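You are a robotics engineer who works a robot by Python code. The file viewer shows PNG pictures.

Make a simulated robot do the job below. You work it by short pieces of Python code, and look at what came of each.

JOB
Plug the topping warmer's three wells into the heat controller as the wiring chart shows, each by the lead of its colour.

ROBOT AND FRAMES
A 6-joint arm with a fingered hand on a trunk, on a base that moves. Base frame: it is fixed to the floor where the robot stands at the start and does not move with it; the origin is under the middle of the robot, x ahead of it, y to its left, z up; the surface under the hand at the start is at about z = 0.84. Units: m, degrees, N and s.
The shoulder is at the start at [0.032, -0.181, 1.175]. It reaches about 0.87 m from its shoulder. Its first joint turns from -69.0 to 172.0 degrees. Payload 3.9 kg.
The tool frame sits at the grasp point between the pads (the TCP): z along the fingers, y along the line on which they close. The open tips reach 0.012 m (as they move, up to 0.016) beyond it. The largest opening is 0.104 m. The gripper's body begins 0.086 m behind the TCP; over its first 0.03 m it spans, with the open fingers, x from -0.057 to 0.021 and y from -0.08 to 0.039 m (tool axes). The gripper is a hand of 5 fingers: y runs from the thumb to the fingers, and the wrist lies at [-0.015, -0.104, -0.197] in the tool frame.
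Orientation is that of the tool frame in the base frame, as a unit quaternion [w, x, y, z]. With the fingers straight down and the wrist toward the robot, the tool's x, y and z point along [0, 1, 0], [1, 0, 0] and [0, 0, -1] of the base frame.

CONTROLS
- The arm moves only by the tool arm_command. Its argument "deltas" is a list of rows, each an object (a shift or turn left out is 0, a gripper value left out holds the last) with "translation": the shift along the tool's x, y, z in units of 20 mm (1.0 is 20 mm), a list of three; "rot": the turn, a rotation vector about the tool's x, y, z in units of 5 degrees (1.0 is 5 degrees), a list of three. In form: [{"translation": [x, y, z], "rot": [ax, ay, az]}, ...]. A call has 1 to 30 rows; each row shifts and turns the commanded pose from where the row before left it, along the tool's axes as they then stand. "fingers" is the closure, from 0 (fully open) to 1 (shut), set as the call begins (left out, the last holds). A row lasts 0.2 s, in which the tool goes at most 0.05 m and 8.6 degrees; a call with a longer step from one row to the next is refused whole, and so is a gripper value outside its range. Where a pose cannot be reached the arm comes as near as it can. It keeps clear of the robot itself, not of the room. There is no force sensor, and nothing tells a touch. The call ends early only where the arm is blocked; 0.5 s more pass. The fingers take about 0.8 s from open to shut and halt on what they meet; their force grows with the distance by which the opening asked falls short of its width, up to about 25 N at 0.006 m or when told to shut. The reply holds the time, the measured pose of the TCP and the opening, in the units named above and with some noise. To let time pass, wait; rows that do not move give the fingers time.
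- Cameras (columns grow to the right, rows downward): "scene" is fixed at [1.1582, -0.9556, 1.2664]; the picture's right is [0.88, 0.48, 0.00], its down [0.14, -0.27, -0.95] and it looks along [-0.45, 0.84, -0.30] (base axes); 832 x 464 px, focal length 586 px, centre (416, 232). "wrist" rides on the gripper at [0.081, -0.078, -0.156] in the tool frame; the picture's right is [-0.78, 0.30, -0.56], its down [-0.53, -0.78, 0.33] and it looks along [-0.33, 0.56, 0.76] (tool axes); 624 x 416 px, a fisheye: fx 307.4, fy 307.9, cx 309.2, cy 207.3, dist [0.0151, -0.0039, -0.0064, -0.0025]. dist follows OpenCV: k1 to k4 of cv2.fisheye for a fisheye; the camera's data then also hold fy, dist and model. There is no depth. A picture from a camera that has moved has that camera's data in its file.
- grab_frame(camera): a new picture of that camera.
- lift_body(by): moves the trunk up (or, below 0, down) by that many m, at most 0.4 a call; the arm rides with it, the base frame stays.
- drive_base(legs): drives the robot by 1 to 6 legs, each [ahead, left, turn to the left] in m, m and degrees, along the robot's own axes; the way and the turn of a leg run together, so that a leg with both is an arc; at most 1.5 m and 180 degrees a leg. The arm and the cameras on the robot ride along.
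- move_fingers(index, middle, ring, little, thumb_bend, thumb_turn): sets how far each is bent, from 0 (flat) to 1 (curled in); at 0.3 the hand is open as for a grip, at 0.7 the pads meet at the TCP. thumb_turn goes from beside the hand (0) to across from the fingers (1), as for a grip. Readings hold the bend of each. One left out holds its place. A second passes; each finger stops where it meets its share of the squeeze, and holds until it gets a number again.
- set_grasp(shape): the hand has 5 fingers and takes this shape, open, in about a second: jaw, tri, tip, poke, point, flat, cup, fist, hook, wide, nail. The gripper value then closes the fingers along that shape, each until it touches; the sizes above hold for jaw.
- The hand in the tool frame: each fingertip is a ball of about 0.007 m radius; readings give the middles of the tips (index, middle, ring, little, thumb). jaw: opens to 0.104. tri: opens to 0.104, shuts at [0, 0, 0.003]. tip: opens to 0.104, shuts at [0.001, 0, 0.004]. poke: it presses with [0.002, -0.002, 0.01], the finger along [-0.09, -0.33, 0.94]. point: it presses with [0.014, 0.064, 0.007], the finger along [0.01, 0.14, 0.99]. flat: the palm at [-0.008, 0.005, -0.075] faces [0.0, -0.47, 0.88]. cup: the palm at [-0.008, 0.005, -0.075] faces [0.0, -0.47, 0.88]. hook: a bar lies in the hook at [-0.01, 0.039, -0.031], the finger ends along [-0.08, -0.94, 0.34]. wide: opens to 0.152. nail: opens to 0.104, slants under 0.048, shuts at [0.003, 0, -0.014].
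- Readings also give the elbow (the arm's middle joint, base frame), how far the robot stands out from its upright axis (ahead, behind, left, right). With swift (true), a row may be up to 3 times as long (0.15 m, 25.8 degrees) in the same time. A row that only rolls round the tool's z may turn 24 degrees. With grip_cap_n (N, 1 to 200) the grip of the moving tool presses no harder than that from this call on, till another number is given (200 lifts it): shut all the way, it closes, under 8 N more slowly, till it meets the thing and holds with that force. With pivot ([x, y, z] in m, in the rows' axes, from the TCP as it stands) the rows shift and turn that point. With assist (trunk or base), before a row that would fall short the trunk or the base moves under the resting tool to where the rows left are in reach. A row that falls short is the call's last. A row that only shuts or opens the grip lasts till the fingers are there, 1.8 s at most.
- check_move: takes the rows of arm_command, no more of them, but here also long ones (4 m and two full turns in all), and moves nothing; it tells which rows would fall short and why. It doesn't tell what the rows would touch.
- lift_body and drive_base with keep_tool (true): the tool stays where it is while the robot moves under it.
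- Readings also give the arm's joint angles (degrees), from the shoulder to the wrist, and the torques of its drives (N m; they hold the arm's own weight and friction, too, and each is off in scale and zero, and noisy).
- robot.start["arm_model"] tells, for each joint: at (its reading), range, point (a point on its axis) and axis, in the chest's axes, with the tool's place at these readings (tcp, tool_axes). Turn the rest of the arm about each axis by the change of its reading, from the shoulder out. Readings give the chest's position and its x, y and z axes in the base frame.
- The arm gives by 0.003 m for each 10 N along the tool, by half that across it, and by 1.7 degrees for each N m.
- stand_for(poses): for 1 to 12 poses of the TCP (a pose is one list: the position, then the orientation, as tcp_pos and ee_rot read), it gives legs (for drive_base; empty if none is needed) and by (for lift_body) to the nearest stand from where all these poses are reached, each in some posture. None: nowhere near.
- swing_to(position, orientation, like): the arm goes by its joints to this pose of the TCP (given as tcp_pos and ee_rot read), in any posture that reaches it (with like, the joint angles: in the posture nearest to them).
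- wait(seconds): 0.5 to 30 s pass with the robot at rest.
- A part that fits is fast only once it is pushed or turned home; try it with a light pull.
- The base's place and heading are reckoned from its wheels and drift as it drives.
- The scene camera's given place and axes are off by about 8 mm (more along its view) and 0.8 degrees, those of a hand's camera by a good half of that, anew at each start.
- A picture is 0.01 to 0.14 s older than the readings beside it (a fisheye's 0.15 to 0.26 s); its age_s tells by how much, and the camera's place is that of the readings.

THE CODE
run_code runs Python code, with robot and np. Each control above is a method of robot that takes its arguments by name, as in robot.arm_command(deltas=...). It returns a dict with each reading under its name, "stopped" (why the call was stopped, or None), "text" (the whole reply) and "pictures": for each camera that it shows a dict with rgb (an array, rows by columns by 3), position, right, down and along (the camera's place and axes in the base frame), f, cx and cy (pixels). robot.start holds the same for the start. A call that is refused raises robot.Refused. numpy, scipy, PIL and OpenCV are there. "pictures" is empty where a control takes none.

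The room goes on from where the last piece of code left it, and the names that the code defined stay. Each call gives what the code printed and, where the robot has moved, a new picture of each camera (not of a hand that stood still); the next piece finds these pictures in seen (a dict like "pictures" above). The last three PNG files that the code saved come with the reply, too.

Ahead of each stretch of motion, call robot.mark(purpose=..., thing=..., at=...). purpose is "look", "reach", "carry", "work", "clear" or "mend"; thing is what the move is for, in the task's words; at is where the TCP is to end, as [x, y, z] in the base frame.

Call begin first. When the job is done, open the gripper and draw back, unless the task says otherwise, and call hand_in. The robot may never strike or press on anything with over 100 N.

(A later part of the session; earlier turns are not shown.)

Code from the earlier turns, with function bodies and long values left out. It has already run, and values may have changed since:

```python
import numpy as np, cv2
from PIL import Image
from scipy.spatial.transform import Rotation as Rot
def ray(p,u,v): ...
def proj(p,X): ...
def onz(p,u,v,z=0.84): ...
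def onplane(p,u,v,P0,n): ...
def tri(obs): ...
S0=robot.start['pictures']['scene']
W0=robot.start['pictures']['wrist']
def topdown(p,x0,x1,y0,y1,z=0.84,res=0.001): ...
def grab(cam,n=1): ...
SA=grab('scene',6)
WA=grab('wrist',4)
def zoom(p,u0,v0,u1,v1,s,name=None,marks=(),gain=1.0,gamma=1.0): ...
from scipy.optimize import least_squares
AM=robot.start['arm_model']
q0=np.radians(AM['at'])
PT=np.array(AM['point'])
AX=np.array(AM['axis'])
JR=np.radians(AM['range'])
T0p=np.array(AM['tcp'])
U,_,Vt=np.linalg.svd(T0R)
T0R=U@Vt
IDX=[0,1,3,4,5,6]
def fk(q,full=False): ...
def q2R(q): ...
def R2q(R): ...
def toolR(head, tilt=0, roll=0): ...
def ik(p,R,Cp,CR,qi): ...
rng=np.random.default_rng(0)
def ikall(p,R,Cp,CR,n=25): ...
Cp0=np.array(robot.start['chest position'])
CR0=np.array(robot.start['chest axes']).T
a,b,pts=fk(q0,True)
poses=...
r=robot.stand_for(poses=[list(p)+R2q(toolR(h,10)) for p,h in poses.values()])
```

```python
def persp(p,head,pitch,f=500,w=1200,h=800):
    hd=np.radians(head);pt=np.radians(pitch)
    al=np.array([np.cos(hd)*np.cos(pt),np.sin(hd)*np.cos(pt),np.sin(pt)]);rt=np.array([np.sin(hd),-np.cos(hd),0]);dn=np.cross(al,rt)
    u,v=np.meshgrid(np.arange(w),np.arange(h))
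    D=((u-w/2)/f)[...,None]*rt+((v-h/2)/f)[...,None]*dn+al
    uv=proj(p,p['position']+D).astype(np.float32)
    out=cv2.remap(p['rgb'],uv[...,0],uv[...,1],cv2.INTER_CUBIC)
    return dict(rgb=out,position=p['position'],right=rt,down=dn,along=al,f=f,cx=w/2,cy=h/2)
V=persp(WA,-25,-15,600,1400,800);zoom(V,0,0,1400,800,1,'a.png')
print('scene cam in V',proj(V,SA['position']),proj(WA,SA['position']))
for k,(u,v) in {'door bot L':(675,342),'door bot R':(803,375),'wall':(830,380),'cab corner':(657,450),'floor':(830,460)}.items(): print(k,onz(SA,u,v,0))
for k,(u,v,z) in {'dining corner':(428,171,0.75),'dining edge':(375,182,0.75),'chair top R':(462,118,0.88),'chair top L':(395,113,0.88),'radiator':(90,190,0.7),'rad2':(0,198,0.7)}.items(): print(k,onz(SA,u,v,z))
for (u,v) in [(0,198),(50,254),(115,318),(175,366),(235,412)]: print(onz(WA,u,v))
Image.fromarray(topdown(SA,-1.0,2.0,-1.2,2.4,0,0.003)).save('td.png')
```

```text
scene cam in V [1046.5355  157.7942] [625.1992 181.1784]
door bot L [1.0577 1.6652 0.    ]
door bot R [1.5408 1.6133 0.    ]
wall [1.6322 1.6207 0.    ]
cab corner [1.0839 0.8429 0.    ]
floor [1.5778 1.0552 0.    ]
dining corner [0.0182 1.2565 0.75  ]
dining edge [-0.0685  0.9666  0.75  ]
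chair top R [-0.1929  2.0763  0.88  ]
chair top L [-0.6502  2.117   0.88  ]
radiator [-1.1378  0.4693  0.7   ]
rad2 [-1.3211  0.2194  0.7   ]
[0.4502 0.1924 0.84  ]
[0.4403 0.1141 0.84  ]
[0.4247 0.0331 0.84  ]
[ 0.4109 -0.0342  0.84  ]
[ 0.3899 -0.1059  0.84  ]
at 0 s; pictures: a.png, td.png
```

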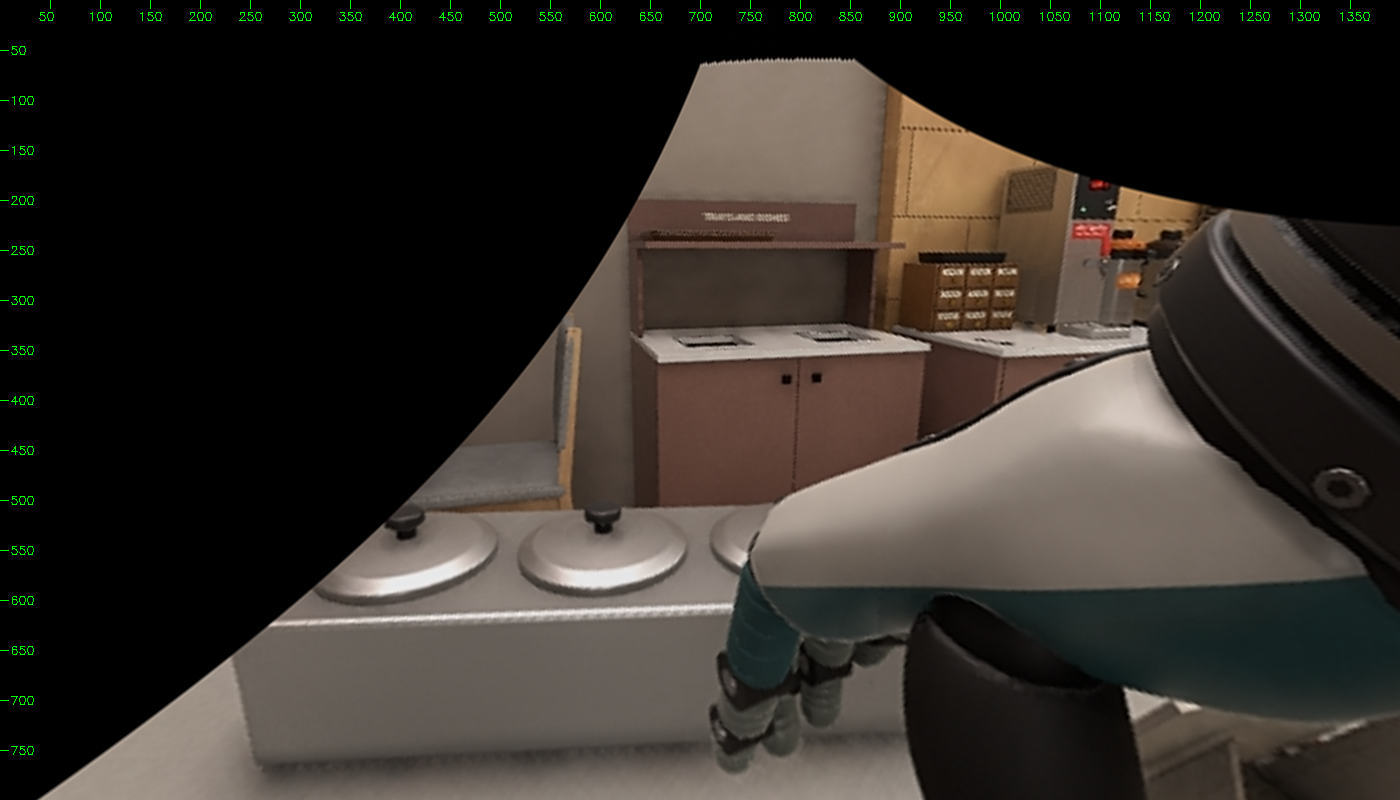

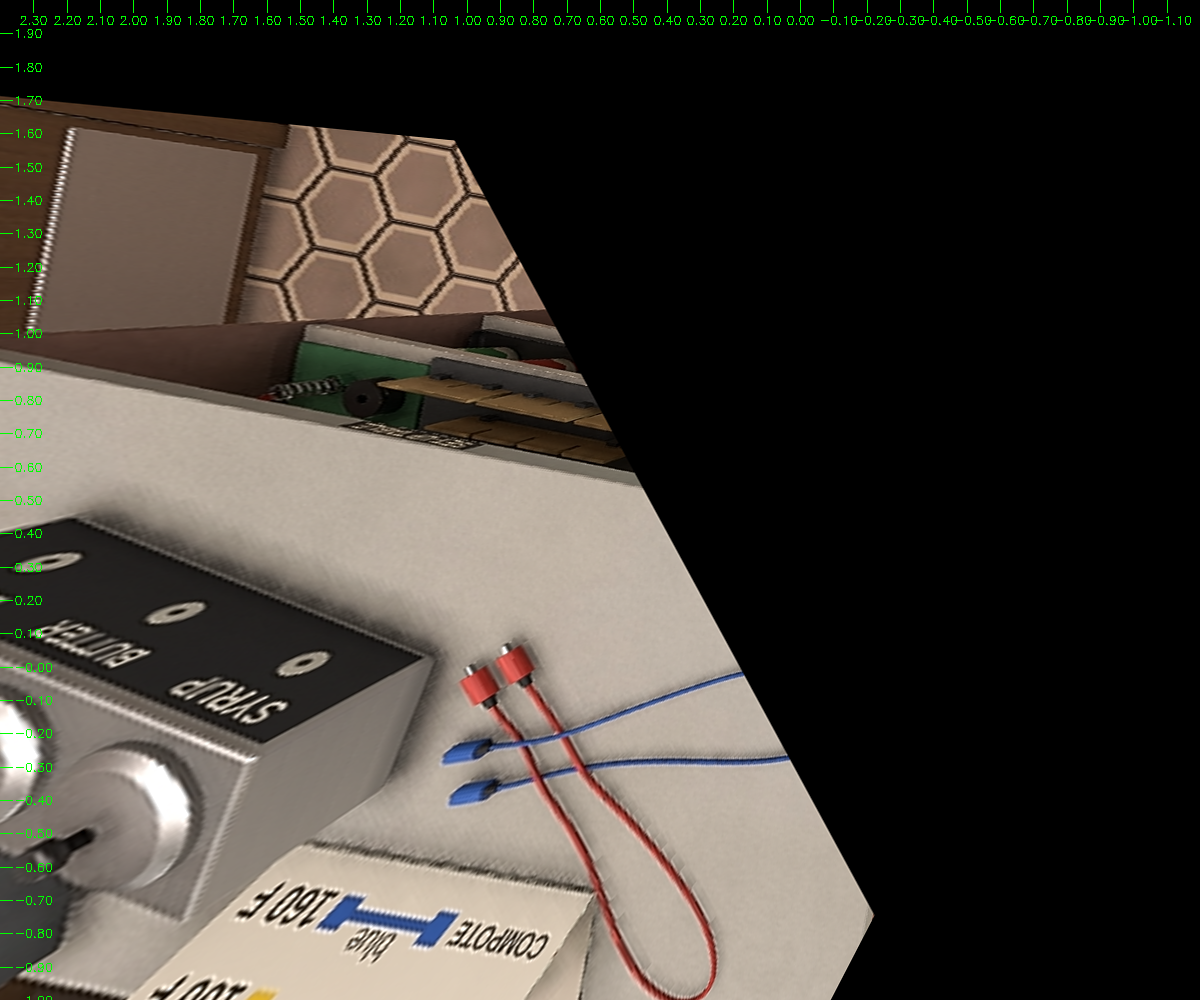

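```python
TA=np.radians(-11.5);nU=np.array([np.cos(TA),np.sin(TA),0]);nV=np.array([-np.sin(TA),np.cos(TA),0]);U0=0.416
def uv2xy(u,v): return (u+U0)*nU+v*nV
def xy2uv(p): return np.array([np.r_[p[:2],0]@nU-U0,np.r_[p[:2],0]@nV])
# sockets from the scene camera
A=onz(SA,416.3,340.5);B=onz(SA,569.5,279.3);dW=(B-A)/np.linalg.norm(B-A);nW=np.cross(dW,[0,0,1]);print(A,B,np.degrees(np.arctan2(nW[1],nW[0])))
SK={}
for k,px in {'syrup':(446.7,308.7),'butter':(502.1,287.9),'compote':(549.2,270.1)}.items(): SK[k]=onplane(SA,*px,A+0.002*nW,nW);print(k,SK[k],xy2uv(SK[k]))
print('warmer top',onplane(SA,416,286,A,nW),onplane(SA,572,235,A,nW))
C0=np.array([0.618,0.078,0.84]);nC=np.array([0.978,-0.208,0])
for k,px in {'100':(437.9,235.6),'120':(451.9,230.3),'140':(464.9,225),'160':(477.5,220.1)}.items(): SK[k]=onplane(SA,*px,C0+0.002*nC,nC);print(k,SK[k],xy2uv(SK[k]))
print('ctrl top',onplane(SA,428,215,C0,nC),onplane(SA,485,195,C0,nC))
for k,(a,b) in {'blue1':((318.5,338),(328,329.3)),'blue2':((343.3,341.8),(351.8,333.5)),'redA':((370.3,351.7),(390,351.3)),'redB':((369.3,366.5),(390.3,366))}.items():
    a=onz(SA,*a,0.847);b=onz(SA,*b,0.847);print(k,(a+b)/2,xy2uv((a+b)/2),np.linalg.norm(b-a),np.degrees(np.arctan2(*(b-a)[1::-1])))
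print('chart top',[onplane(SA,u,v,[0.47,-0.413,0],np.array([0.983,-0.18,0])) for u,v in[(161,217),(317,182)]])
def chest(bx,by,hd,lift):
    Rz=Rot.from_euler('z',hd,degrees=True).as_matrix()
    return np.array([bx,by,0])+Rz@np.array([-0.008,-0.003,1.177+lift]),Rz@CR0
# fast IK
def jac(q):
    R=np.eye(3);t=np.zeros(3);P=[];Aa=[]
    for i in IDX:
        a=AX[i]/np.linalg.norm(AX[i]);P.append(R@PT[i]+t);Aa.append(R@a)
        th=q[i]-q0[i];K=np.array([[0,-a[2],a[1]],[a[2],0,-a[0]],[-a[1],a[0],0]])
        Ri=np.eye(3)+np.sin(th)*K+(1-np.cos(th))*K@K
        t=R@(PT[i]-Ri@PT[i])+t;R=R@Ri
    p=R@T0p+t;Aa=np.array(Aa);P=np.array(P)
    return p,R@T0R,np.r_[np.cross(Aa,p-P).T,Aa.T],P
def ikf(p,R,C,qi,it=40):
    Cp,CR=C;pl=CR.T@(np.array(p)-Cp);Rl=CR.T@R;q=qi.copy()
    for i in range(it):
        a,b,J,_=jac(q);e=np.r_[pl-a,0.2*Rot.from_matrix(Rl@b.T).as_rotvec()]
        if np.linalg.norm(e)<2e-5:break
        J[3:]*=0.2;d=J.T@np.linalg.solve(J@J.T+(1e-5+0.02*e@e)*np.eye(6),e)
        d*=min(1,0.5/np.abs(d).max());q[IDX]+=d;q[3]=max(q[3],0.05)
    return q,np.linalg.norm(e)
def wrap(q): return (q+np.pi)%(2*np.pi)-np.pi
def margin(q): return np.degrees(np.minimum(q-JR[:,0],JR[:,1]-q)[IDX])
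def sols(p,R,C):
    q,e=ikf(p,R,C,np.radians([40,20,0,70,0,-60,0]))
    if e>1e-3: q,e=ikf(p,R,C,np.radians([40,20,0,70,150,60,150]))
    if e>1e-3: return []
    q=wrap(q);q2=q.copy();q2[4]+=np.pi;q2[5]*=-1;q2[6]+=np.pi;q2,e2=ikf(p,R,C,wrap(q2))
    return [q,wrap(q2)]
for s in sols([0.5054,-0.057,0.979],toolR(90),(Cp0,CR0)): print(np.degrees(s))
```

```text
[ 0.779 -0.255  0.84 ] [0.9205 0.0992 0.84  ] -21.783625340739857
syrup [ 0.8031 -0.2001  0.8755] [ 0.4109 -0.0359]
butter [ 0.8503 -0.0821  0.8759] [0.4336 0.0891]
compote [0.8971 0.0351 0.8765] [0.4561 0.2132]
warmer top [ 0.7788 -0.2555  0.9295] [0.919  0.0953 0.9299]
100 [0.6289 0.1198 0.8768] [0.1764 0.2428]
120 [0.6393 0.1685 0.8768] [0.1769 0.2925]
140 [0.6494 0.2162 0.8777] [0.1773 0.3413]
160 [0.6598 0.265  0.8781] [0.1777 0.3912]
ctrl top [0.6204 0.0892 0.9294] [0.6642 0.2953 0.9321]
blue1 [ 0.6499 -0.3148  0.847 ] [ 0.2836 -0.1789] 0.03013069562693176 98.60114390014154
blue2 [ 0.6899 -0.3078  0.847 ] [ 0.3214 -0.164 ] 0.02809386447475974 97.87656039682166
redA [ 0.7552 -0.3202  0.847 ] [ 0.3879 -0.1632] 0.028280125194640227 30.79746203437865
redB [ 0.7763 -0.3551  0.847 ] [ 0.4155 -0.1932] 0.028757887159699517 31.075844077923556
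chart top [array([ 0.4667, -0.4312,  1.0367]), array([ 0.5191, -0.1449,  1.0354])]
[ 37.1638 -40.8894   0.     109.2723 -41.4975 -99.9935 -12.6681]
[ 36.7453 -13.8996   0.     120.818  164.6993 114.8983 172.2013]
at 0 s; pictures: none, as the robot has not moved
```

```python
def hv(h): return np.array([np.cos(np.radians(h)),np.sin(np.radians(h)),0])
TL=7
PO={'blue2':(np.array([0.69,-0.308,0.853]),98),'blue1':(np.array([0.65,-0.315,0.853]),98),'redA':(np.array([0.755,-0.32,0.853]),31),'redB':(np.array([0.776,-0.355,0.853]),31),
'yellow':(np.array([0.58,0.39,0.853]),172)}
for k in('syrup','butter','compote'): PO[k]=(SK[k]+0.03*nW+[0,0,0.005],158.2)
for k in('100','140','160'): PO[k]=(SK[k]+0.02*nC+[0,0,0.005],168)
def best(k,C,roll=0):
    p,h=PO[k];out={}
    for s in sols(p,toolR(h,TL,roll),C):
        m=margin(s);m[2]=min(np.degrees(s[3])-22,144-np.degrees(s[3]))
        out['+' if s[5]>0 else '-']=(m.min(),s)
    return out
import time
t=time.time()
keys=list(PO)
print(' '*22,keys)
for lift in(0.176,0.05):
  for v in(-0.45,-0.3,-0.15,0,0.15,0.3):
    for rel in(0,25,50,75):
        b=uv2xy(0.925,v);C=chest(b[0],b[1],168.5+rel,lift);row=[]
        for k in keys:
            o=best(k,C);row.append('/'.join('%3d'%o[s][0] if s in o and o[s][0]>0 else '  .' for s in'+-'))
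        print('F %.2f %5.2f %3d'%(lift,v,rel),' | '.join(row))
print(time.time()-t)
```

```text
['blue2', 'blue1', 'redA', 'redB', 'yellow', 'syrup', 'butter', 'compote', '100', '140', '160']
F 0.18 -0.45   0   ./  . |   ./  . |   ./  . |   ./  . |   ./  . |   ./ 23 |   ./ 30 |   ./ 27 |   ./  . |   ./  . |   ./  .
F 0.18 -0.45  25   ./  . |   ./  . |   ./  4 |   9/  2 |   ./  . |  15/ 16 |   2/ 14 |   ./  2 |   ./  . |   ./  . |   ./  .
F 0.18 -0.45  50   5/  . |   ./  . |   7/ 30 |  26/ 31 |   ./  . |   ./  . |   ./  . |   ./  . |   ./  . |   ./  . |   ./  .
F 0.18 -0.45  75   3/  . |   ./  0 |   ./  . |   ./  . |   ./  . |   ./  . |   ./  . |   ./  . |   ./  . |   ./  . |   ./  .
F 0.18 -0.30   0   ./  . |   ./  . |   ./  . |   ./  . |   ./  . |   9/ 12 |   ./ 20 |   ./ 26 |   ./  . |   ./  . |   ./  .
F 0.18 -0.30  25   ./  . |   ./  . |  10/  2 |   9/  0 |   ./  . |   ./  3 |  15/ 12 |   ./  . |   ./  . |   ./  . |   ./  .
F 0.18 -0.30  50   3/  . |   ./  . |  26/ 33 |  31/ 38 |   ./  . |   ./  . |   ./  . |   ./  . |   ./  . |   ./  . |   ./  .
F 0.18 -0.30  75  21/ 14 |   1/  9 |   ./  . |   ./  . |   ./  . |   ./  . |   ./  . |   ./  . |   ./  . |   ./  . |   ./  .
F 0.18 -0.15   0   ./  . |   ./  . |   ./  . |   ./  . |   ./  . |   2/  . |   8/  8 |   1/ 18 |   ./  . |   ./  . |   ./  .
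F 0.18 -0.15  25   ./  . |   ./  . |   5/  8 |  14/  5 |   ./  . |   ./  3 |   ./  1 |  14/  8 |   ./  . |   ./  . |   ./  .
F 0.18 -0.15  50   ./  1 |   ./  . |  22/ 20 |  23/ 20 |   ./  . |   ./  . |  13/  5 |   ./  . |   1/ 17 |   ./  . |   ./  .
F 0.18 -0.15  75  12/ 10 |   ./  4 |  11/  . |  10/  . |   ./  . |   ./  . |   ./  . |   ./  . |   ./  9 |   ./  . |   ./  .
F 0.18  0.00   0   ./  . |   ./  . |   ./  . |   ./  . |   ./  . |   ./  . |   ./  . |   8/  3 |   ./  . |   ./  . |   ./  .
F 0.18  0.00  25   ./  . |   ./  . |   ./  . |   ./  . |   ./  . |   ./  2 |   ./  3 |   ./  1 |   ./  . |   ./  . |   ./  .
F 0.18  0.00  50   ./  . |   ./  . |  16/ 15 |  22/ 15 |   ./  . |   ./  . |   ./  . |  26/  . |   4/ 26 |  14/ 27 |   3/ 19
F 0.18  0.00  75   ./  3 |   ./  . |  34/ 49 |  39/ 49 |   ./  . |   8/  . |   ./  . |   ./  . |   0/  . |   7/  . |   ./  7
F 0.18  0.15   0   ./  . |   ./  . |   ./  . |   ./  . |   ./  . |   ./  . |   ./  . |   ./  . |   ./  . |   ./  . |   ./  .
F 0.18  0.15  25   ./  . |   ./  . |   ./  . |   ./  . |   ./  . |   3/  . |   ./  . |   ./  4 |   ./  . |   ./  . |   ./  .
F 0.18  0.15  50   ./  . |   ./  . |   ./  . |   ./  . |   ./  . |   ./  . |   ./  . |   ./  . |   ./ 21 |   ./ 22 |   5/ 26
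F 0.18  0.15  75   ./  . |   ./  . |   9/ 29 |  12/ 30 |   ./  . |   ./  . |   0/  . |   ./  . |  28/ 11 |   3/  1 |   ./  .
F 0.18  0.30   0   ./  . |   ./  . |   ./  . |   ./  . |   ./  . |   ./  . |   ./  . |   ./  . |   ./  . |   ./  . |   ./  .
F 0.18  0.30  25   ./  . |   ./  . |   ./  . |   ./  . |   ./  . |   ./  . |   ./  . |   ./  . |   ./  . |   ./  . |   ./  .
F 0.18  0.30  50   ./  . |   ./  . |   ./  . |   ./  . |   ./  . |   ./  . |   ./  . |   ./  . |   ./  . |   ./ 15 |   ./ 20
F 0.18  0.30  75   ./  . |   ./  . |   ./  . |   ./  . |   ./  . |   ./  . |   ./  . |   ./  . |   9/ 13 |  28/ 17 |  29/ 11
F 0.05 -0.45   0   ./  . |   ./  . |   ./  . |   ./  . |   ./  . |   ./  5 |   ./ 11 |   2/ 25 |   ./  . |   ./  . |   ./  .
F 0.05 -0.45  25   ./  . |   ./  . |   ./  . |   ./  . |   ./  . |   ./  . |   ./  . |   ./  . |   ./  . |   ./  . |   ./  .
F 0.05 -0.45  50   8/  9 |   ./  . |   ./  . |   ./  . |   ./  . |   ./  . |   ./  . |   ./  . |   ./  . |   ./  . |   ./  .
F 0.05 -0.45  75   ./  . |   ./  . |   ./  . |   ./  . |   ./  . |   ./  . |   ./  . |   ./  . |   ./  . |   ./  . |   ./  .
F 0.05 -0.30   0   ./  . |   ./  . |   ./  . |   ./  . |   ./  . |   ./  5 |   ./  3 |   ./  6 |   ./  . |   ./  . |   ./  .
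F 0.05 -0.30  25   ./  . |   ./  . |   ./  . |   ./  . |   ./  . |   ./  . |   ./  . |   ./  . |   ./  . |   ./  . |   ./  .
F 0.05 -0.30  50   ./  . |   ./  . |   ./  . |   ./  . |   ./  . |   ./  . |   ./  . |   ./  . |   ./  . |   ./  . |   ./  .
F 0.05 -0.30  75   ./  . |   ./  . |   ./  . |   ./  . |   ./  . |   ./  . |   ./  . |   ./  . |   ./  . |   ./  . |   ./  .
F 0.05 -0.15   0   ./  . |   ./  . |   ./  . |   1/  0 |   ./  . |   ./  . |   ./  5 |   ./  1 |   ./  . |   ./  . |   ./  .
F 0.05 -0.15  25   ./  . |   ./  . |   ./  . |   ./  . |   ./  . |   ./  . |   ./  . |   ./  . |   ./ 13 |   ./  . |   ./  .
F 0.05 -0.15  50   ./  . |   ./  . |  17/ 23 |  18/ 22 |   ./  . |   ./  . |   ./  . |   ./  . |   ./  . |   1/  8 |   ./  .
F 0.05 -0.15  75   ./  . |   2/ 10 |   ./  . |   ./  . |   ./  . |   ./  . |   ./  . |   ./  . |   ./  . |   ./  . |   ./  .
F 0.05  0.00   0   ./  . |   ./  . |   ./  . |   ./  . |   ./  . |   ./  . |   ./  . |   ./  . |   ./  . |   ./  . |   ./  .
F 0.05  0.00  25   ./  . |   ./  . |   8/  2 |   9/  1 |   ./  . |   ./  . |   ./  . |   ./  . |   1/ 20 |   ./ 19 |   ./ 15
F 0.05  0.00  50   ./  . |   ./  . |   9/  3 |   9/  2 |   ./  . |   ./  . |   ./  . |   ./  . |  19/ 12 |   ./  . |   ./  .
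F 0.05  0.00  75   ./  . |   ./  . |   ./  . |   ./  . |   ./  . |   ./  . |   ./  . |   ./  . |   ./  . |   ./  . |   ./  .
F 0.05  0.15   0   ./  . |   ./  . |   ./  . |   ./  . |   ./  . |   ./  . |   ./  . |   ./  . |   ./  . |   ./  . |   ./  .
F 0.05  0.15  25   ./  . |   ./  . |   ./  . |   ./  . |   ./  . |   ./  . |   ./  . |   ./  . |  12/  3 |   6/ 18 |   1/ 19
F 0.05  0.15  50   ./  . |   ./  . |   5/ 10 |   7/ 11 |   ./  . |   ./  . |   ./  . |   ./  . |   ./  0 |  11/  4 |  19/ 12
F 0.05  0.15  75   ./  . |   ./  . |  24/ 25 |  24/ 23 |   ./  . |   ./  . |   ./  . |   ./  . |   ./  . |   ./  . |   ./  .
F 0.05  0.30   0   ./  . |   ./  . |   ./  . |   ./  . |   ./  . |   ./  . |   ./  . |   ./  . |   ./  . |   ./  . |   ./  .
F 0.05  0.30  25   ./  . |   ./  . |   ./  . |   ./  . |   ./  . |   ./  . |   ./  . |   ./  . |   ./  . |   5/  . |  11/  4
F 0.05  0.30  50   ./  . |   ./  . |   ./  . |   ./  . |   ./  . |   ./  . |   ./  . |   ./  . |   0/  6 |   ./  0 |   ./  .
F 0.05  0.30  75   ./  . |   ./  . |   ./  . |   ./  . |   ./  . |   ./  . |   ./  . |   ./  . |   7/  1 |   ./  . |   ./  .
19.70648694038391
at 0 s; pictures: none, as the robot has not moved
```

```python
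AXn=np.array([a/max(np.linalg.norm(a),1e-9) for a in AX])
def bfk(Q):
    N=len(Q);R=np.tile(np.eye(3),(N,1,1));t=np.zeros((N,3));P=[];Aa=[]
    for i in IDX:
        a=AXn[i];P.append(R@PT[i]+t);Aa.append(R@a)
        th=(Q[:,i]-q0[i])[:,None,None];K=np.array([[0,-a[2],a[1]],[a[2],0,-a[0]],[-a[1],a[0],0]])
        Ri=np.eye(3)+np.sin(th)*K+(1-np.cos(th))*(K@K)
        t=(R@(PT[i]-Ri@PT[i])[...,None])[...,0]+t;R=R@Ri
    p=R@T0p+t;Aa=np.stack(Aa,1);P=np.stack(P,1)
    J=np.concatenate([np.cross(Aa,p[:,None]-P),0.2*Aa],2).transpose(0,2,1)
    return p,R@T0R,J,P
def bik(pl,Rl,Q,it=35):
    Q=Q.copy()
    for i in range(it):
        a,b,J,_=bfk(Q);e=np.c_[pl-a,0.2*Rot.from_matrix(Rl@b.transpose(0,2,1)).as_rotvec()]
        n2=(e*e).sum(1)
        d=(J.transpose(0,2,1)@np.linalg.solve(J@J.transpose(0,2,1)+(1e-6+0.02*n2)[:,None,None]*np.eye(6),e[...,None]))[...,0]
        d*=np.minimum(1,0.5/(np.abs(d).max(1)+1e-12))[:,None];Q[:,IDX]+=d;Q[:,3]=np.maximum(Q[:,3],0.03)
    return wrap(Q),np.sqrt(n2)
def bmargin(Q):
    m=np.degrees(np.minimum(Q-JR[:,0],JR[:,1]-Q));m[:,2]=999;m[:,3]=np.minimum(np.degrees(Q[:,3])-25,144-np.degrees(Q[:,3]))
    return m.min(1)
SEEDS=np.radians([[40,20,0,70,a,b,c] for a,b,c in[(-90,-70,0),(0,-70,0),(90,-70,0),(90,70,170),(180,70,170),(-90,70,170)]])
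def scan(stands,poses):
    pl=[];Rl=[];Q=[]
    for C in stands:
        for p,R in poses:
            for s in SEEDS: pl.append(C[1].T@(p-C[0]));Rl.append(C[1].T@R);Q.append(s)
    Q,e=bik(np.array(pl),np.array(Rl),np.array(Q));m=np.where(e<3e-4,bmargin(Q),-99)
    sh=(len(stands),len(poses),len(SEEDS))
    return Q.reshape(sh+(7,)),m.reshape(sh)
def table(specs,keys,roll=0,tilt=TL):
    st=[chest(*uv2xy(u,v)[:2],h,l) for u,v,h,l in specs]
    Q,m=scan(st,[(PO[k][0],toolR(PO[k][1],tilt,roll if k in SK else 0)) for k in keys])
    mp=np.where(Q[...,5]>0,m,-99).max(2);mm=np.where(Q[...,5]<0,m,-99).max(2)
    print(' '*24,' | '.join('%7s'%k for k in keys))
    for i,s in enumerate(specs):
        if max(mp[i].max(),mm[i].max())>0: print('%5.2f %5.2f %6.1f %5.2f'%s,' | '.join('/'.join('%3d'%x if x>0 else '  .' for x in(mp[i,j],mm[i,j])) for j in range(len(keys))))
    return Q,m
t=time.time()
_=table([(0.925,v,168.5+rel,l) for l in(0.176,0.08) for v in(-0.45,-0.3,-0.15,0,0.15,0.3) for rel in(0,20,40,60,80)],keys)
print(time.time()-t)
_=table([(-0.31,v,-11.5+rel,l) for l in(0.176,0.05) for v in(-0.3,-0.15,0,0.15,0.3,0.45) for rel in(0,25,50,75)],keys)
```

```text
.
 0.93 -0.30  228.5  0.08   8/ 15 |   ./  . |   ./  . |   ./  . |   ./  . |   ./  . |   ./  . |   ./  . |   ./  . |   ./  . |   ./  .
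 0.93 -0.15  168.5  0.08   ./  . |   ./  . |   ./  . |   ./  0 |   ./  . |   ./  . |   ./  5 |   ./  5 |   ./  . |   ./  . |   ./  .
 0.93 -0.15  188.5  0.08   ./  . |   ./  . |   1/  . |   0/  . |   ./  . |   ./  . |   ./  . |  19/  . |   0/  . |   ./  . |   ./  .
 0.93 -0.15  208.5  0.08   ./  . |   ./  . |   6/  1 |   7/  1 |   ./  . |   ./  . |   ./  . |   ./  . |   7/ 27 |   ./  3 |   ./  .
 0.93 -0.15  228.5  0.08   ./  . |   ./  . |  36/  . |  43/  . |   ./  . |   ./  . |   ./  . |   ./  . |   ./  . |   ./  . |   ./  .
 0.93 -0.15  248.5  0.08   ./  . |  13/ 22 |   ./  . |   ./  . |   ./  . |   ./  . |   ./  . |   ./  . |   ./  . |   ./  . |   ./  .
 0.93  0.00  168.5  0.08   ./  . |   ./  . |   ./  . |   ./  . |   ./  . |   ./  . |   ./  . |   ./  0 |   ./  . |   ./  . |   ./  .
 0.93  0.00  188.5  0.08   ./  . |   ./  . |   ./  . |   ./  7 |   ./  . |   ./  . |   ./  . |   ./  . |   7/  1 |   1/  . |   0/  .
 0.93  0.00  208.5  0.08   ./  . |   ./  . |   9/  1 |  10/  1 |   ./  . |   ./  . |   ./  . |  23/  . |   ./ 13 |   3/ 21 |   7/ 26
 0.93  0.00  228.5  0.08   ./  . |   ./  . |  20/ 20 |  20/ 18 |   ./  . |   ./  . |   ./  . |   ./  . |   ./  . |   ./  . |   ./  .
 0.93  0.15  188.5  0.08   ./  . |   ./  . |   ./  . |   ./  . |   ./  . |   ./  . |   ./  . |   ./  . |   ./  . |  11/  . |   7/  2
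 0.93  0.15  208.5  0.08   ./  . |   ./  . |   ./  . |   ./  . |   ./  . |   ./  . |   ./  . |   ./  . |   ./ 11 |   ./ 11 |   ./ 13
 0.93  0.15  228.5  0.08   ./  . |   ./  . |  12/ 12 |  15/ 13 |   ./  . |   ./  . |   ./  . |   7/  . |  11/  7 |   ./  . |   ./  .
 0.93  0.15  248.5  0.08   ./  . |   ./  . |  30/ 36 |  32/ 33 |   ./  . |   ./  . |   ./  . |   ./  . |   ./  . |   ./  . |   ./  .
 0.93  0.30  208.5  0.08   ./  . |   ./  . |   ./  . |   ./  . |   ./  . |   ./  . |   ./  . |   ./  . |   ./  . |   2/ 12 |   ./ 10
 0.93  0.30  228.5  0.08   ./  . |   ./  . |   ./  . |   ./  . |   ./  . |   ./  . |   ./  . |   ./  . |   ./  2 |   5/  5 |  11/  6
 0.93  0.30  248.5  0.08   ./  . |   ./  . |   ./  . |   ./  . |   ./  . |   ./  . |   ./  . |   ./  . |  22/  . |   ./  . |   ./  .
2.159208297729492
                           blue2 |   blue1 |    redA |    redB |  yellow |   syrup |  butter | compote |     100 |     140 |     160
-0.31 -0.30   13.5  0.18   ./ 14 |   ./ 13 |   ./  . |   ./  . |   ./  . |   ./  . |   ./  . |   ./  . |   ./  . |   ./  . |   ./  .
-0.31 -0.30   38.5  0.18   9/ 43 |   8/ 42 |   2/ 17 |   ./ 13 |   ./  . |   ./  . |   ./  . |   ./  . |   ./  . |   ./  . |   ./  .
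-0.31 -0.30   63.5  0.18  10/ 27 |   ./ 18 |   4/ 28 |   8/ 33 |   ./  . |   ./  . |   ./  . |   ./  . |   ./  1 |   ./  . |   ./  .
-0.31 -0.15  -11.5  0.18   1/  6 |   1/  6 |   ./  . |   ./  . |   ./  . |   ./  . |   ./  . |   ./  . |   ./  . |   ./  . |   ./  .
-0.31 -0.15   13.5  0.18   ./ 31 |   ./ 32 |   9/ 12 |   7/  1 |   ./  . |   ./  . |   ./  . |   ./  . |   ./  . |   ./  . |   ./  .
-0.31 -0.15   38.5  0.18  26/ 48 |  23/ 41 |   ./ 35 |   ./ 39 |   ./  . |   ./  . |   ./  . |   ./  . |  12/ 22 |   ./  . |   ./  .
-0.31 -0.15   63.5  0.18   ./  . |   ./  . |  27/ 22 |  24/ 18 |   ./  . |   ./  2 |   ./  . |   ./  . |  32/ 51 |  11/ 32 |   ./  3
-0.31  0.00  -11.5  0.18  17/ 22 |  21/ 24 |   ./  . |   ./  . |   ./  . |   ./  . |   ./  . |   ./  . |   ./  . |   ./  . |   ./  .
-0.31  0.00   13.5  0.18   9/ 53 |   3/ 52 |   ./ 30 |   ./ 19 |   ./  . |   ./  . |   ./  . |   ./  . |  18/  8 |   ./  . |   ./  .
-0.31  0.00   38.5  0.18  15/  . |   ./  . |   9/ 44 |  12/ 47 |   ./  3 |   ./  . |   ./  . |   ./  . |  40/ 35 |  27/ 26 |  13/ 22
-0.31  0.00   63.5  0.18   ./  . |   ./  . |   ./  . |   ./  . |  29/ 32 |   ./  . |   ./  . |   ./  . |  36/ 38 |  31/ 50 |  32/ 51
-0.31  0.15  -11.5  0.18   ./ 15 |  11/ 32 |   ./  . |   ./  . |   ./  . |   ./  . |   ./  . |   ./  . |  10/  . |   ./  . |   ./  .
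-0.31  0.15   13.5  0.18  21/ 47 |  30/ 55 |   ./ 30 |   ./ 13 |   4/  . |   ./  . |   ./  . |   ./  . |  31/ 21 |  22/ 12 |  18/  8
-0.31  0.15   38.5  0.18   ./  5 |   ./  . |  32/ 32 |  20/ 37 |  20/ 13 |   ./  . |   ./  . |   ./  . |  48/ 38 |  43/ 36 |  41/ 35
-0.31  0.15   63.5  0.18   ./  . |   ./  . |   ./  . |   ./  . |  19/ 39 |   ./  . |   ./  . |   ./  . |   ./  . |  23/  8 |  36/ 38
-0.31  0.30  -11.5  0.18   ./  . |   ./  . |   ./  . |   ./  . |   ./  . |   ./  . |   ./  . |   ./  . |  22/ 14 |  15/  3 |  11/  .
-0.31  0.30   13.5  0.18   ./  . |   ./ 12 |   ./  3 |   ./  . |  15/  0 |   ./  . |   ./  . |   ./  . |  31/ 24 |  30/ 20 |  31/ 21
-0.31  0.30   38.5  0.18   ./  . |   ./  . |   ./ 24 |   ./  . |  38/ 29 |   ./  . |   ./  . |   ./  . |  25/  3 |  53/ 36 |  48/ 38
-0.31  0.30   63.5  0.18   ./  . |   ./  . |   ./  2 |   ./  . |  19/ 23 |   ./  . |   ./  . |   ./  . |   ./  . |   ./  . |   ./  .
-0.31  0.45  -11.5  0.18   ./  . |   ./  . |   ./  . |   ./  . |  10/  . |   ./  . |   ./  . |   ./  . |  17/ 10 |  20/ 11 |  22/ 13
-0.31  0.45   13.5  0.18   ./  . |   ./  . |   ./  . |   ./  . |  31/ 18 |   ./  . |   ./  . |   ./  . |  33/ 34 |  32/ 27 |  31/ 24
-0.31  0.45   38.5  0.18   ./  . |   ./  . |   ./  . |   ./  . |  42/ 21 |   ./  . |   ./  . |   ./  . |   ./  . |   ./  . |  24/  .
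-0.31 -0.30   13.5  0.05   ./ 13 |   ./ 11 |  18/  . |  14/  . |   ./  . |   ./  . |   ./  . |   ./  . |   ./  . |   ./  . |   ./  .
-0.31 -0.30   38.5  0.05  17/ 36 |  18/ 31 |   ./ 19 |   ./ 22 |   ./  . |   ./  . |   ./  . |   ./  . |   ./  . |   ./  . |   ./  .
-0.31 -0.30   63.5  0.05   ./  . |   ./  . |  25/ 16 |  36/  . |   ./  . |   ./ 26 |   ./  . |   ./  . |  16/ 35 |   ./  . |   ./  .
-0.31 -0.15  -11.5  0.05   ./  3 |   ./  2 |   6/  . |   ./  . |   ./  . |   ./  . |   ./  . |   ./  . |   ./  . |   ./  . |   ./  .
-0.31 -0.15   13.5  0.05   ./ 34 |   3/ 32 |   6/ 21 |   2/ 25 |   ./  . |   ./  . |   ./  . |   ./  . |   ./  . |   ./  . |   ./  .
-0.31 -0.15   38.5  0.05   ./  . |   ./  . |   ./ 15 |   2/ 20 |   ./  . |   ./ 16 |   ./  . |   ./  . |  23/ 22 |   ./  9 |   ./  .
-0.31 -0.15   63.5  0.05   ./  . |   ./  . |   ./  . |   ./  . |   ./  . |   ./  . |   ./ 12 |   ./  . |  16/ 40 |  24/ 34 |  17/ 35
-0.31  0.00  -11.5  0.05  15/ 22 |  12/ 24 |   8/ 10 |   6/  3 |   ./  . |   ./  . |   ./  . |   ./  . |   ./  . |   ./  . |   ./  .
-0.31  0.00   13.5  0.05   ./ 42 |   ./ 33 |   ./ 29 |   ./ 34 |   ./  . |   ./  . |   ./  . |   ./  . |  16/  5 |  11/  . |   ./  .
-0.31  0.00   38.5  0.05   ./  . |   ./  . |   ./  . |   ./  . |   8/  4 |   ./ 23 |   ./  . |   ./  . |  28/ 19 |  28/ 21 |  23/ 22
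-0.31  0.00   63.5  0.05   ./  . |   ./  . |   ./  . |   ./  . |  14/ 31 |   ./  . |   ./ 19 |   ./  . |   ./  . |  14/ 34 |  16/ 40
-0.31  0.15  -11.5  0.05  25/ 37 |  27/ 35 |   ./ 20 |   ./  . |   ./  . |   ./  . |   ./  . |   ./  . |   8/  . |   ./  . |   ./  .
-0.31  0.15   13.5  0.05  18/ 51 |   ./  . |   4/ 36 |   4/ 42 |   ./  . |   ./  . |   ./  . |   ./  . |  16/  4 |  19/  9 |  17/  5
-0.31  0.15   38.5  0.05   ./  . |   ./  . |   ./  . |   ./  . |  19/ 10 |   ./  . |   ./  . |   ./  . |  32/ 23 |  27/ 25 |  28/ 19
-0.31  0.15   63.5  0.05   ./  . |   ./  . |   ./  . |   ./  . |   0/ 22 |   ./  . |   ./  . |   ./  . |   ./  . |   ./  . |   ./  .
-0.31  0.30  -11.5  0.05   ./  . |   ./ 21 |   ./  . |   ./  . |   ./  . |   ./  . |   ./  . |   ./  . |   6/  . |  10/  0 |   8/  .
-0.31  0.30   13.5  0.05   7/ 35 |  21/  5 |  22/ 39 |   4/ 17 |  13/  . |   ./  . |   ./  . |   ./  . |  22/ 16 |  17/  5 |  16/  4
-0.31  0.30   38.5  0.05   ./  . |   ./  . |   ./  . |   ./  . |  20/ 16 |   ./  . |   ./  . |   ./  . |   ./  . |   ./  . |  32/ 23
-0.31  0.45  -11.5  0.05   ./  . |   ./  . |   ./  . |   ./  . |   ./  . |   ./  . |   ./  . |   ./  . |   4/  . |   5/  . |   5/  .
-0.31  0.45   13.5  0.05   ./  . |   ./  . |   ./  . |   ./  . |  17/  . |   ./  . |   ./  . |   ./  . |  33/ 40 |  25/ 25 |  22/ 16
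at 0 s; pictures: none, as the robot has not moved
```

```python
def rows_between(p0,R0,p1,R1,n=1):
    out=[];rv=Rot.from_matrix(R0.T@R1).as_rotvec();Rp=R0
    for i in range(n):
        out.append({'translation':(Rp.T@(np.array(p1)-p0)/n/0.02).tolist(),'rot':(np.degrees(rv)/n/5).tolist()})
        Rp=Rp@Rot.from_rotvec(rv/n).as_matrix()
    return out
p0=np.array(robot.start['tcp_pos']);R0=q2R(robot.start['ee_rot'])
t=time.time()
for x in(0.66,0.68,0.70,0.72,0.75,0.78):
    R=toolR(168,7);p=np.array([x,-0.1,0.88])
    r=robot.check_move(deltas=rows_between(p0,R0,p,R))
    Q,m=scan([chest(0,0,0,l) for l in(0,-0.1,-0.2)],[(p,R)])
    print(x,r['text'].replace('\n',' ; '),m.max(2).ravel())
print(time.time()-t)
```

```text
0.66 would fall short: row 1 (row 1: joint 4, 5, 6 at its end (1 is at the shoulder); short by 0.188 m and 77.0 degrees; the last pose is in reach with the trunk moved by -0.15 m; with assist the robot looks for a place from which the rows are in reach) ; fingertips at the last pose, as now bent (base frame): [[0.665, -0.04, 0.88], [0.682, -0.042, 0.877], [0.699, -0.046, 0.879], [0.715, -0.052, 0.896], [0.647, -0.156, 0.88]] [-99. -99. -99.]
0.68 would fall short: row 1 (row 1: joint 4, 5, 6 at its end (1 is at the shoulder); short by 0.204 m and 77.0 degrees; the last pose is in reach with the trunk moved by -0.1 m; with assist the robot looks for a place from which the rows are in reach) ; fingertips at the last pose, as now bent (base frame): [[0.685, -0.04, 0.88], [0.702, -0.042, 0.877], [0.719, -0.046, 0.879], [0.735, -0.052, 0.896], [0.667, -0.156, 0.88]] [-99. -99. -99.]
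0.7 would fall short: row 1 (row 1: joint 4, 5, 6 at its end (1 is at the shoulder); short by 0.221 m and 78.0 degrees; the last pose is in reach with the trunk moved by -0.15 m; with assist the robot looks for a place from which the rows are in reach) ; fingertips at the last pose, as now bent (base frame): [[0.705, -0.04, 0.88], [0.722, -0.042, 0.877], [0.739, -0.046, 0.879], [0.755, -0.052, 0.896], [0.687, -0.156, 0.881]] [-99. -99. -99.]
0.72 would fall short: row 1 (row 1: joint 4, 5, 6 at its end (1 is at the shoulder); short by 0.239 m and 78.0 degrees; the last pose is in reach with the trunk moved by -0.2 m; with assist the robot looks for a place from which the rows are in reach) ; fingertips at the last pose, as now bent (base frame): [[0.725, -0.04, 0.88], [0.742, -0.042, 0.877], [0.759, -0.046, 0.879], [0.775, -0.052, 0.896], [0.707, -0.156, 0.881]] [-99. -99. -99.]
0.75 would fall short: row 1 (row 1: joint 4, 5, 6 at its end (1 is at the shoulder); short by 0.266 m and 77.0 degrees; no clear posture reaches the last pose from here; it does with the base 0.1 m ahead and 0.0 to the left and the trunk moved by -0.15; with assist the robot looks for a place from which the rows are in reach) ; fingertips at the last pose, as now bent (base frame): [[0.755, -0.04, 0.88], [0.772, -0.042, 0.877], [0.789, -0.046, 0.879], [0.805, -0.052, 0.896], [0.737, -0.156, 0.881]] [-99. -99. -99.]
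0.78 would fall short: row 1 (row 1: joint 4, 5, 6 at its end (1 is at the shoulder); short by 0.293 m and 77.0 degrees; no clear posture reaches the last pose from here; it does with the base 0.2 m ahead and 0.0 to the left; with assist the robot looks for a place from which the rows are in reach) ; fingertips at the last pose, as now bent (base frame): [[0.785, -0.04, 0.881], [0.802, -0.042, 0.878], [0.819, -0.046, 0.879], [0.835, -0.052, 0.897], [0.767, -0.156, 0.881]] [-99. -99. -99.]
1.1417741775512695
at 0 s; pictures: scene, wrist
```

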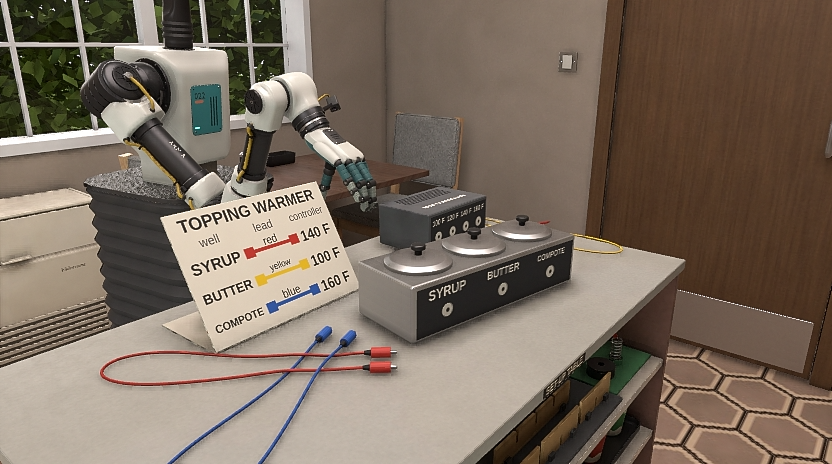

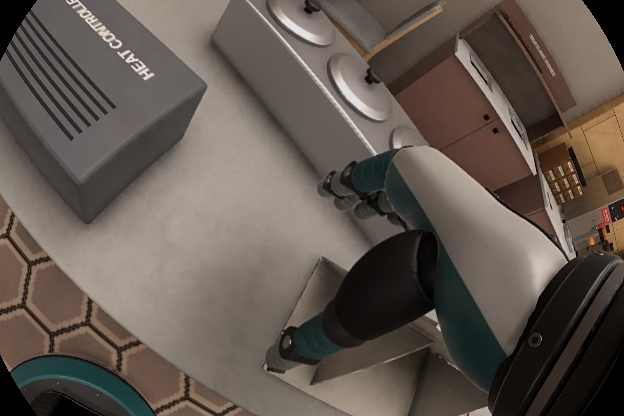

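```python
def sdbox(P,c,ax,half):
    d=np.abs((P-c)@ax)-half
    return np.linalg.norm(np.maximum(d,0),axis=-1)+np.minimum(d.max(-1),0)
def axes(n): return np.stack([n,np.cross([0,0,1],n),[0,0,1]],1)
OB={'table':(uv2xy(0.305,-0.025)+[0,0,0.42],axes(nU),np.array([0.305,0.558,0.42])),
'warmer':(SK['butter']*[1,1,0]-0.07*nW+[0,0,0.90],axes(nW),np.array([0.07,0.195,0.062])),
'ctrl':((SK['120']+SK['140'])/2*[1,1,0]-0.068*nC+[0,0,0.885],axes(nC),np.array([0.068,0.108,0.046])),
'chart':(np.array([0.495,-0.275,0.94]),axes(np.array([0.983,-0.18,0])),np.array([0.05,0.15,0.1]))}
def armclear(Q,Cp,CR):
    _,_,_,P=bfk(Q);P=np.einsum('nij,nkj->nki',CR,P)+Cp[:,None]
    s=np.linspace(0,1,6)[None,:,None]
    a5=P[:,3]+(P[:,3]-P[:,2])*0  # forearm
    pts=np.concatenate([P[:,1:2]*(1-s)+P[:,2:3]*s,P[:,2:3]*(1-s)+P[:,4:5]*s],1)
    return np.min([sdbox(pts,*o).min(1) for o in OB.values()],0)-0.06
def gscan(specs,poses):
    st=[chest(*uv2xy(u,v)[:2],h,l) for u,v,h,l in specs]
    Cp=np.array([c[0] for c in st]);CR=np.array([c[1] for c in st])
    M=np.full((len(specs),len(poses),2),-99.);QQ=np.zeros((len(specs),len(poses),2,7))
    for j,(p,R) in enumerate(poses):
        w=p+R@np.array([-0.015,-0.104,-0.197]);wl=np.einsum('nji,nj->ni',CR,w-Cp)-PT[1]
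        ok=np.where((np.linalg.norm(wl,axis=1)<0.665)&(wl[:,0]>-0.1)&(wl[:,1]<0.35))[0]
        if len(ok)==0: continue
        ii=np.repeat(ok,len(SEEDS));Q=np.tile(SEEDS,(len(ok),1))
        Q,e=bik(np.einsum('nji,nj->ni',CR[ii],p-Cp[ii]),CR[ii].transpose(0,2,1)@R,Q,25)
        m=np.where(e<5e-4,bmargin(Q),-99);cl=armclear(Q,Cp[ii],CR[ii]);m=np.where(cl>0.02,m,-50)
        for a,q,x in zip(ii,Q,m):
            b=int(q[5]<0)
            if x>M[a,j,b]: M[a,j,b]=x;QQ[a,j,b]=q
    return M,QQ
pos=[]
for d in(0.32,0.42):
    for v in np.arange(-0.58,0.54,0.1): pos+=[(-d,v),(0.61+d,v)]
    for u in np.arange(0,0.62,0.1): pos+=[(u,-0.583-d),(u,0.533+d)]
    for a in np.radians([22.5,45,67.5]):
        for su,uu in((-1,0),(1,0.61)):
            for sv,vv in((-1,-0.583),(1,0.533)): pos.append((uu+su*d*np.cos(a),vv+sv*d*np.sin(a)))
specs=[(u,v,h,l) for u,v in pos for h in np.arange(-11.5,348,15) for l in(0.176,0.07)]
t=time.time()
GM,GQ=gscan(specs,[(PO[k][0],toolR(PO[k][1],TL)) for k in keys]);print(time.time()-t,len(specs))
def show(ks,n=6,M=None):
    M=GM if M is None else M
    jj=[keys.index(k) for k in ks];sc=M[:,jj].min(1)
    o=np.argsort(-sc.ravel())[:n]
    print(ks)
    for x in o:
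        i,b=divmod(x,2)
        if sc[i,b]>0: print('   u%.2f v%.2f h%.1f l%.2f'%specs[i],'+-'[b],M[i,jj,b].round())
for ks in(['compote'],['butter'],['syrup'],['blue2','compote'],['redB','syrup'],['syrup','butter','compote'],['redA','140'],['blue1','160'],['yellow','100'],['yellow','butter'],['yellow','compote'],['100','140','160','compote'],['100','butter']): show(ks,5)
```

```text
9.103065252304077 4800
['compote']
   u1.03 v-0.38 h198.5 l0.18 - [37.]
   u0.93 v-0.38 h183.5 l0.18 - [37.]
   u0.93 v-0.38 h168.5 l0.18 - [35.]
   u0.93 v-0.48 h168.5 l0.07 - [33.]
   u1.03 v-0.28 h198.5 l0.18 - [33.]
['butter']
   u0.93 v-0.48 h183.5 l0.07 + [41.]
   u0.93 v-0.48 h168.5 l0.18 - [35.]
   u1.03 v-0.48 h198.5 l0.18 - [34.]
   u0.93 v-0.58 h183.5 l0.07 + [33.]
   u0.93 v-0.48 h183.5 l0.18 - [33.]
['syrup']
   u1.03 v-0.38 h213.5 l0.18 + [38.]
   u0.93 v-0.58 h168.5 l0.18 - [34.]
   u0.30 v-0.90 h138.5 l0.07 - [34.]
   u0.40 v-0.90 h138.5 l0.07 - [33.]
   u0.91 v-0.71 h183.5 l0.07 + [33.]
['blue2', 'compote']
['redB', 'syrup']
   u0.93 v-0.18 h228.5 l0.18 + [38. 26.]
   u0.93 v-0.28 h213.5 l0.18 + [23. 22.]
   u0.93 v0.22 h273.5 l0.18 - [34. 21.]
   u0.93 v0.12 h258.5 l0.18 + [25. 13.]
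   u0.93 v-0.18 h228.5 l0.18 - [46. 12.]
['syrup', 'butter', 'compote']
   u0.93 v-0.38 h168.5 l0.18 - [22. 25. 35.]
   u1.03 v-0.38 h183.5 l0.18 - [22. 28. 21.]
   u0.93 v-0.48 h183.5 l0.18 - [18. 33. 30.]
   u1.03 v-0.28 h183.5 l0.18 - [18. 20. 28.]
   u1.03 v-0.38 h168.5 l0.07 - [17. 21. 22.]
['redA', '140']
   u0.93 v0.02 h228.5 l0.18 - [22. 34.]
   u0.93 v0.12 h228.5 l0.18 - [19. 30.]
   u0.93 v0.02 h213.5 l0.18 - [17. 17.]
   u-0.32 v-0.18 h63.5 l0.18 - [35. 14.]
   u-0.32 v-0.08 h48.5 l0.18 + [14. 13.]
['blue1', '160']
['yellow', '100']
   u-0.42 v0.22 h48.5 l0.18 - [44. 46.]
   u-0.42 v0.42 h33.5 l0.18 - [41. 41.]
   u-0.32 v0.32 h33.5 l0.18 + [37. 44.]
   u-0.42 v0.22 h48.5 l0.18 + [42. 35.]
   u-0.32 v0.42 h18.5 l0.18 + [35. 39.]
['yellow', 'butter']
   u-0.32 v-0.08 h63.5 l0.07 - [30.  9.]
['yellow', 'compote']
['100', '140', '160', 'compote']
   u0.93 v0.22 h243.5 l0.18 + [23. 24. 14. 13.]
   u0.93 v0.12 h228.5 l0.18 + [ 9. 22. 18.  8.]
['100', 'butter']
   u0.93 v-0.08 h213.5 l0.07 + [15. 25.]
   u0.93 v0.12 h243.5 l0.18 + [23.  8.]
   u0.93 v-0.08 h213.5 l0.07 - [20.  8.]
   u0.93 v0.22 h258.5 l0.18 + [ 6. 19.]
   u0.93 v0.32 h273.5 l0.18 + [ 5. 12.]
at 0 s; pictures: none, as the robot has not moved
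```

```python
LOG=[]
def upd(r):
    global ST
    ST=r;return r
def brief(r):
    print('t',r['time_s'],'stopped',r['stopped'],'tcp',r['tcp_pos'],'q',r['ee_rot'],'open',r['opening']);print(' joints',r['joint angles'],'base',r['robot x, y, heading'],'trunk',r['trunk travel left (down, up)'])
robot.mark(purpose='reach',thing='yellow lead',at=[0.52,-0.057,1.15])
r=upd(robot.lift_body(by=0.17));print(r['text'])
```

```text
time_s: 2.6
tcp_pos: [0.5023, -0.0536, 1.1675]
ee_rot: [0.012, 0.71, 0.704, 0.011]
opening: 0.1035
shape: jaw
bend: [0.3, 0.3, 0.3, 0.3, 0.3, 0.97]
fingertips: [[0.0063, 0.0587, 0.0036], [-0.0103, 0.059, 0.0044], [-0.0281, 0.0593, -0.0003], [-0.0429, 0.0573, -0.0188], [-0.0002, -0.0586, 0.0029]]
joint angles: [35.0, -14.5, 0.0, 118.3, 163.7, 113.2, 172.7]
joint torques: [14.8, -3.86, 0.53, 4.69, 0.44, -0.7, 0.06]
elbow: [0.219, -0.097, 1.1049]
trunk travel left (down, up): [-0.451, 0.006]
robot x, y, heading: [0.0019, 0.0017, -0.1]
stands out: [0.577, 0.284, 0.284, 0.284]
chest position: [-0.0283, -0.0017, 1.348]
chest axes: [[1.0, 0.0, -0.0013], [0.0, 1.0, 0.0013], [0.0013, -0.0013, 1.0]]
at 3 s; pictures: scene, wrist
```

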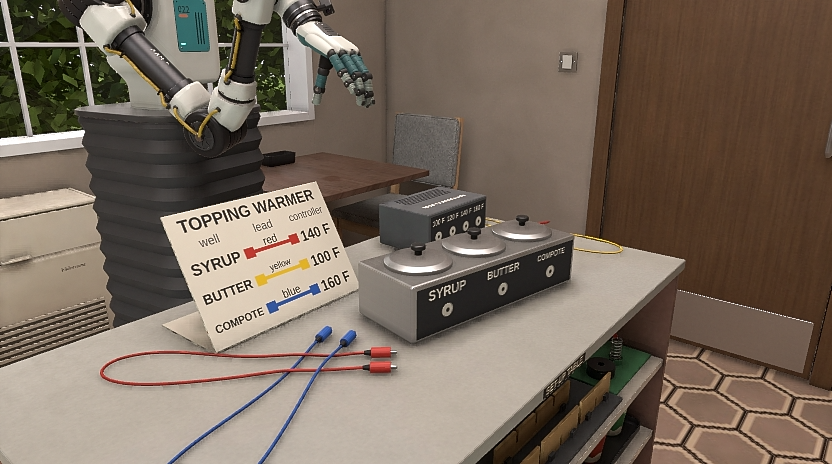

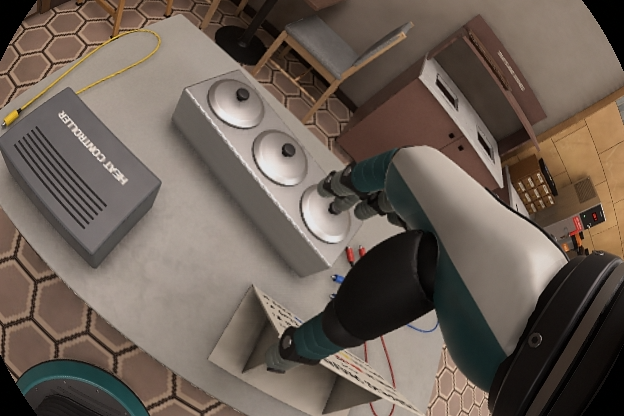

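```python
W1=grab('wrist',4);S1=grab('scene',4)
Image.fromarray(topdown(W1,0.3,1.2,-0.8,0.7)).save('td.png')
zoom(W1,0,0,330,200,4,'a.png')
Image.fromarray(topdown(W1,-0.3,2.7,-1.5,2.0,0,0.003)).save('td2.png')
for k,(u,v) in {'yplug':(10,118),'table corner':(177,14)}.items(): print(k,onz(W1,u,v,0.847),xy2uv(onz(W1,u,v,0.847)))
for k,(u,v) in {'chair leg':(253,77),'chair leg2':(304,122),'table foot':(216,38),'table foot2':(243,63),'chair2':(113,35),'chair2b':(51,28),'x':(200,27)}.items(): print(k,onz(W1,u,v,0),xy2uv(onz(W1,u,v,0)))
```

```text
yplug [0.588  0.3872 0.847 ] [0.083  0.4967]
table corner [1.0596 0.3297 0.847 ] [0.5566 0.5343]
chair leg [2.0968 0.1294 0.    ] [1.6129 0.5449]
chair leg2 [ 2.0334 -0.3308  0.    ] [1.6425 0.0812]
table foot [2.2197 0.519  0.    ] [1.6557 0.9511]
table foot2 [2.1592 0.247  0.    ] [1.6506 0.6725]
chair2 [1.6926 1.0085 0.    ] [1.0416 1.3257]
chair2b [1.4723 1.3758 0.    ] [0.7525 1.6417]
x [2.2232 0.6663 0.    ] [1.6298 1.0962]
at 3 s; pictures: td.png, a.png, td2.png
```

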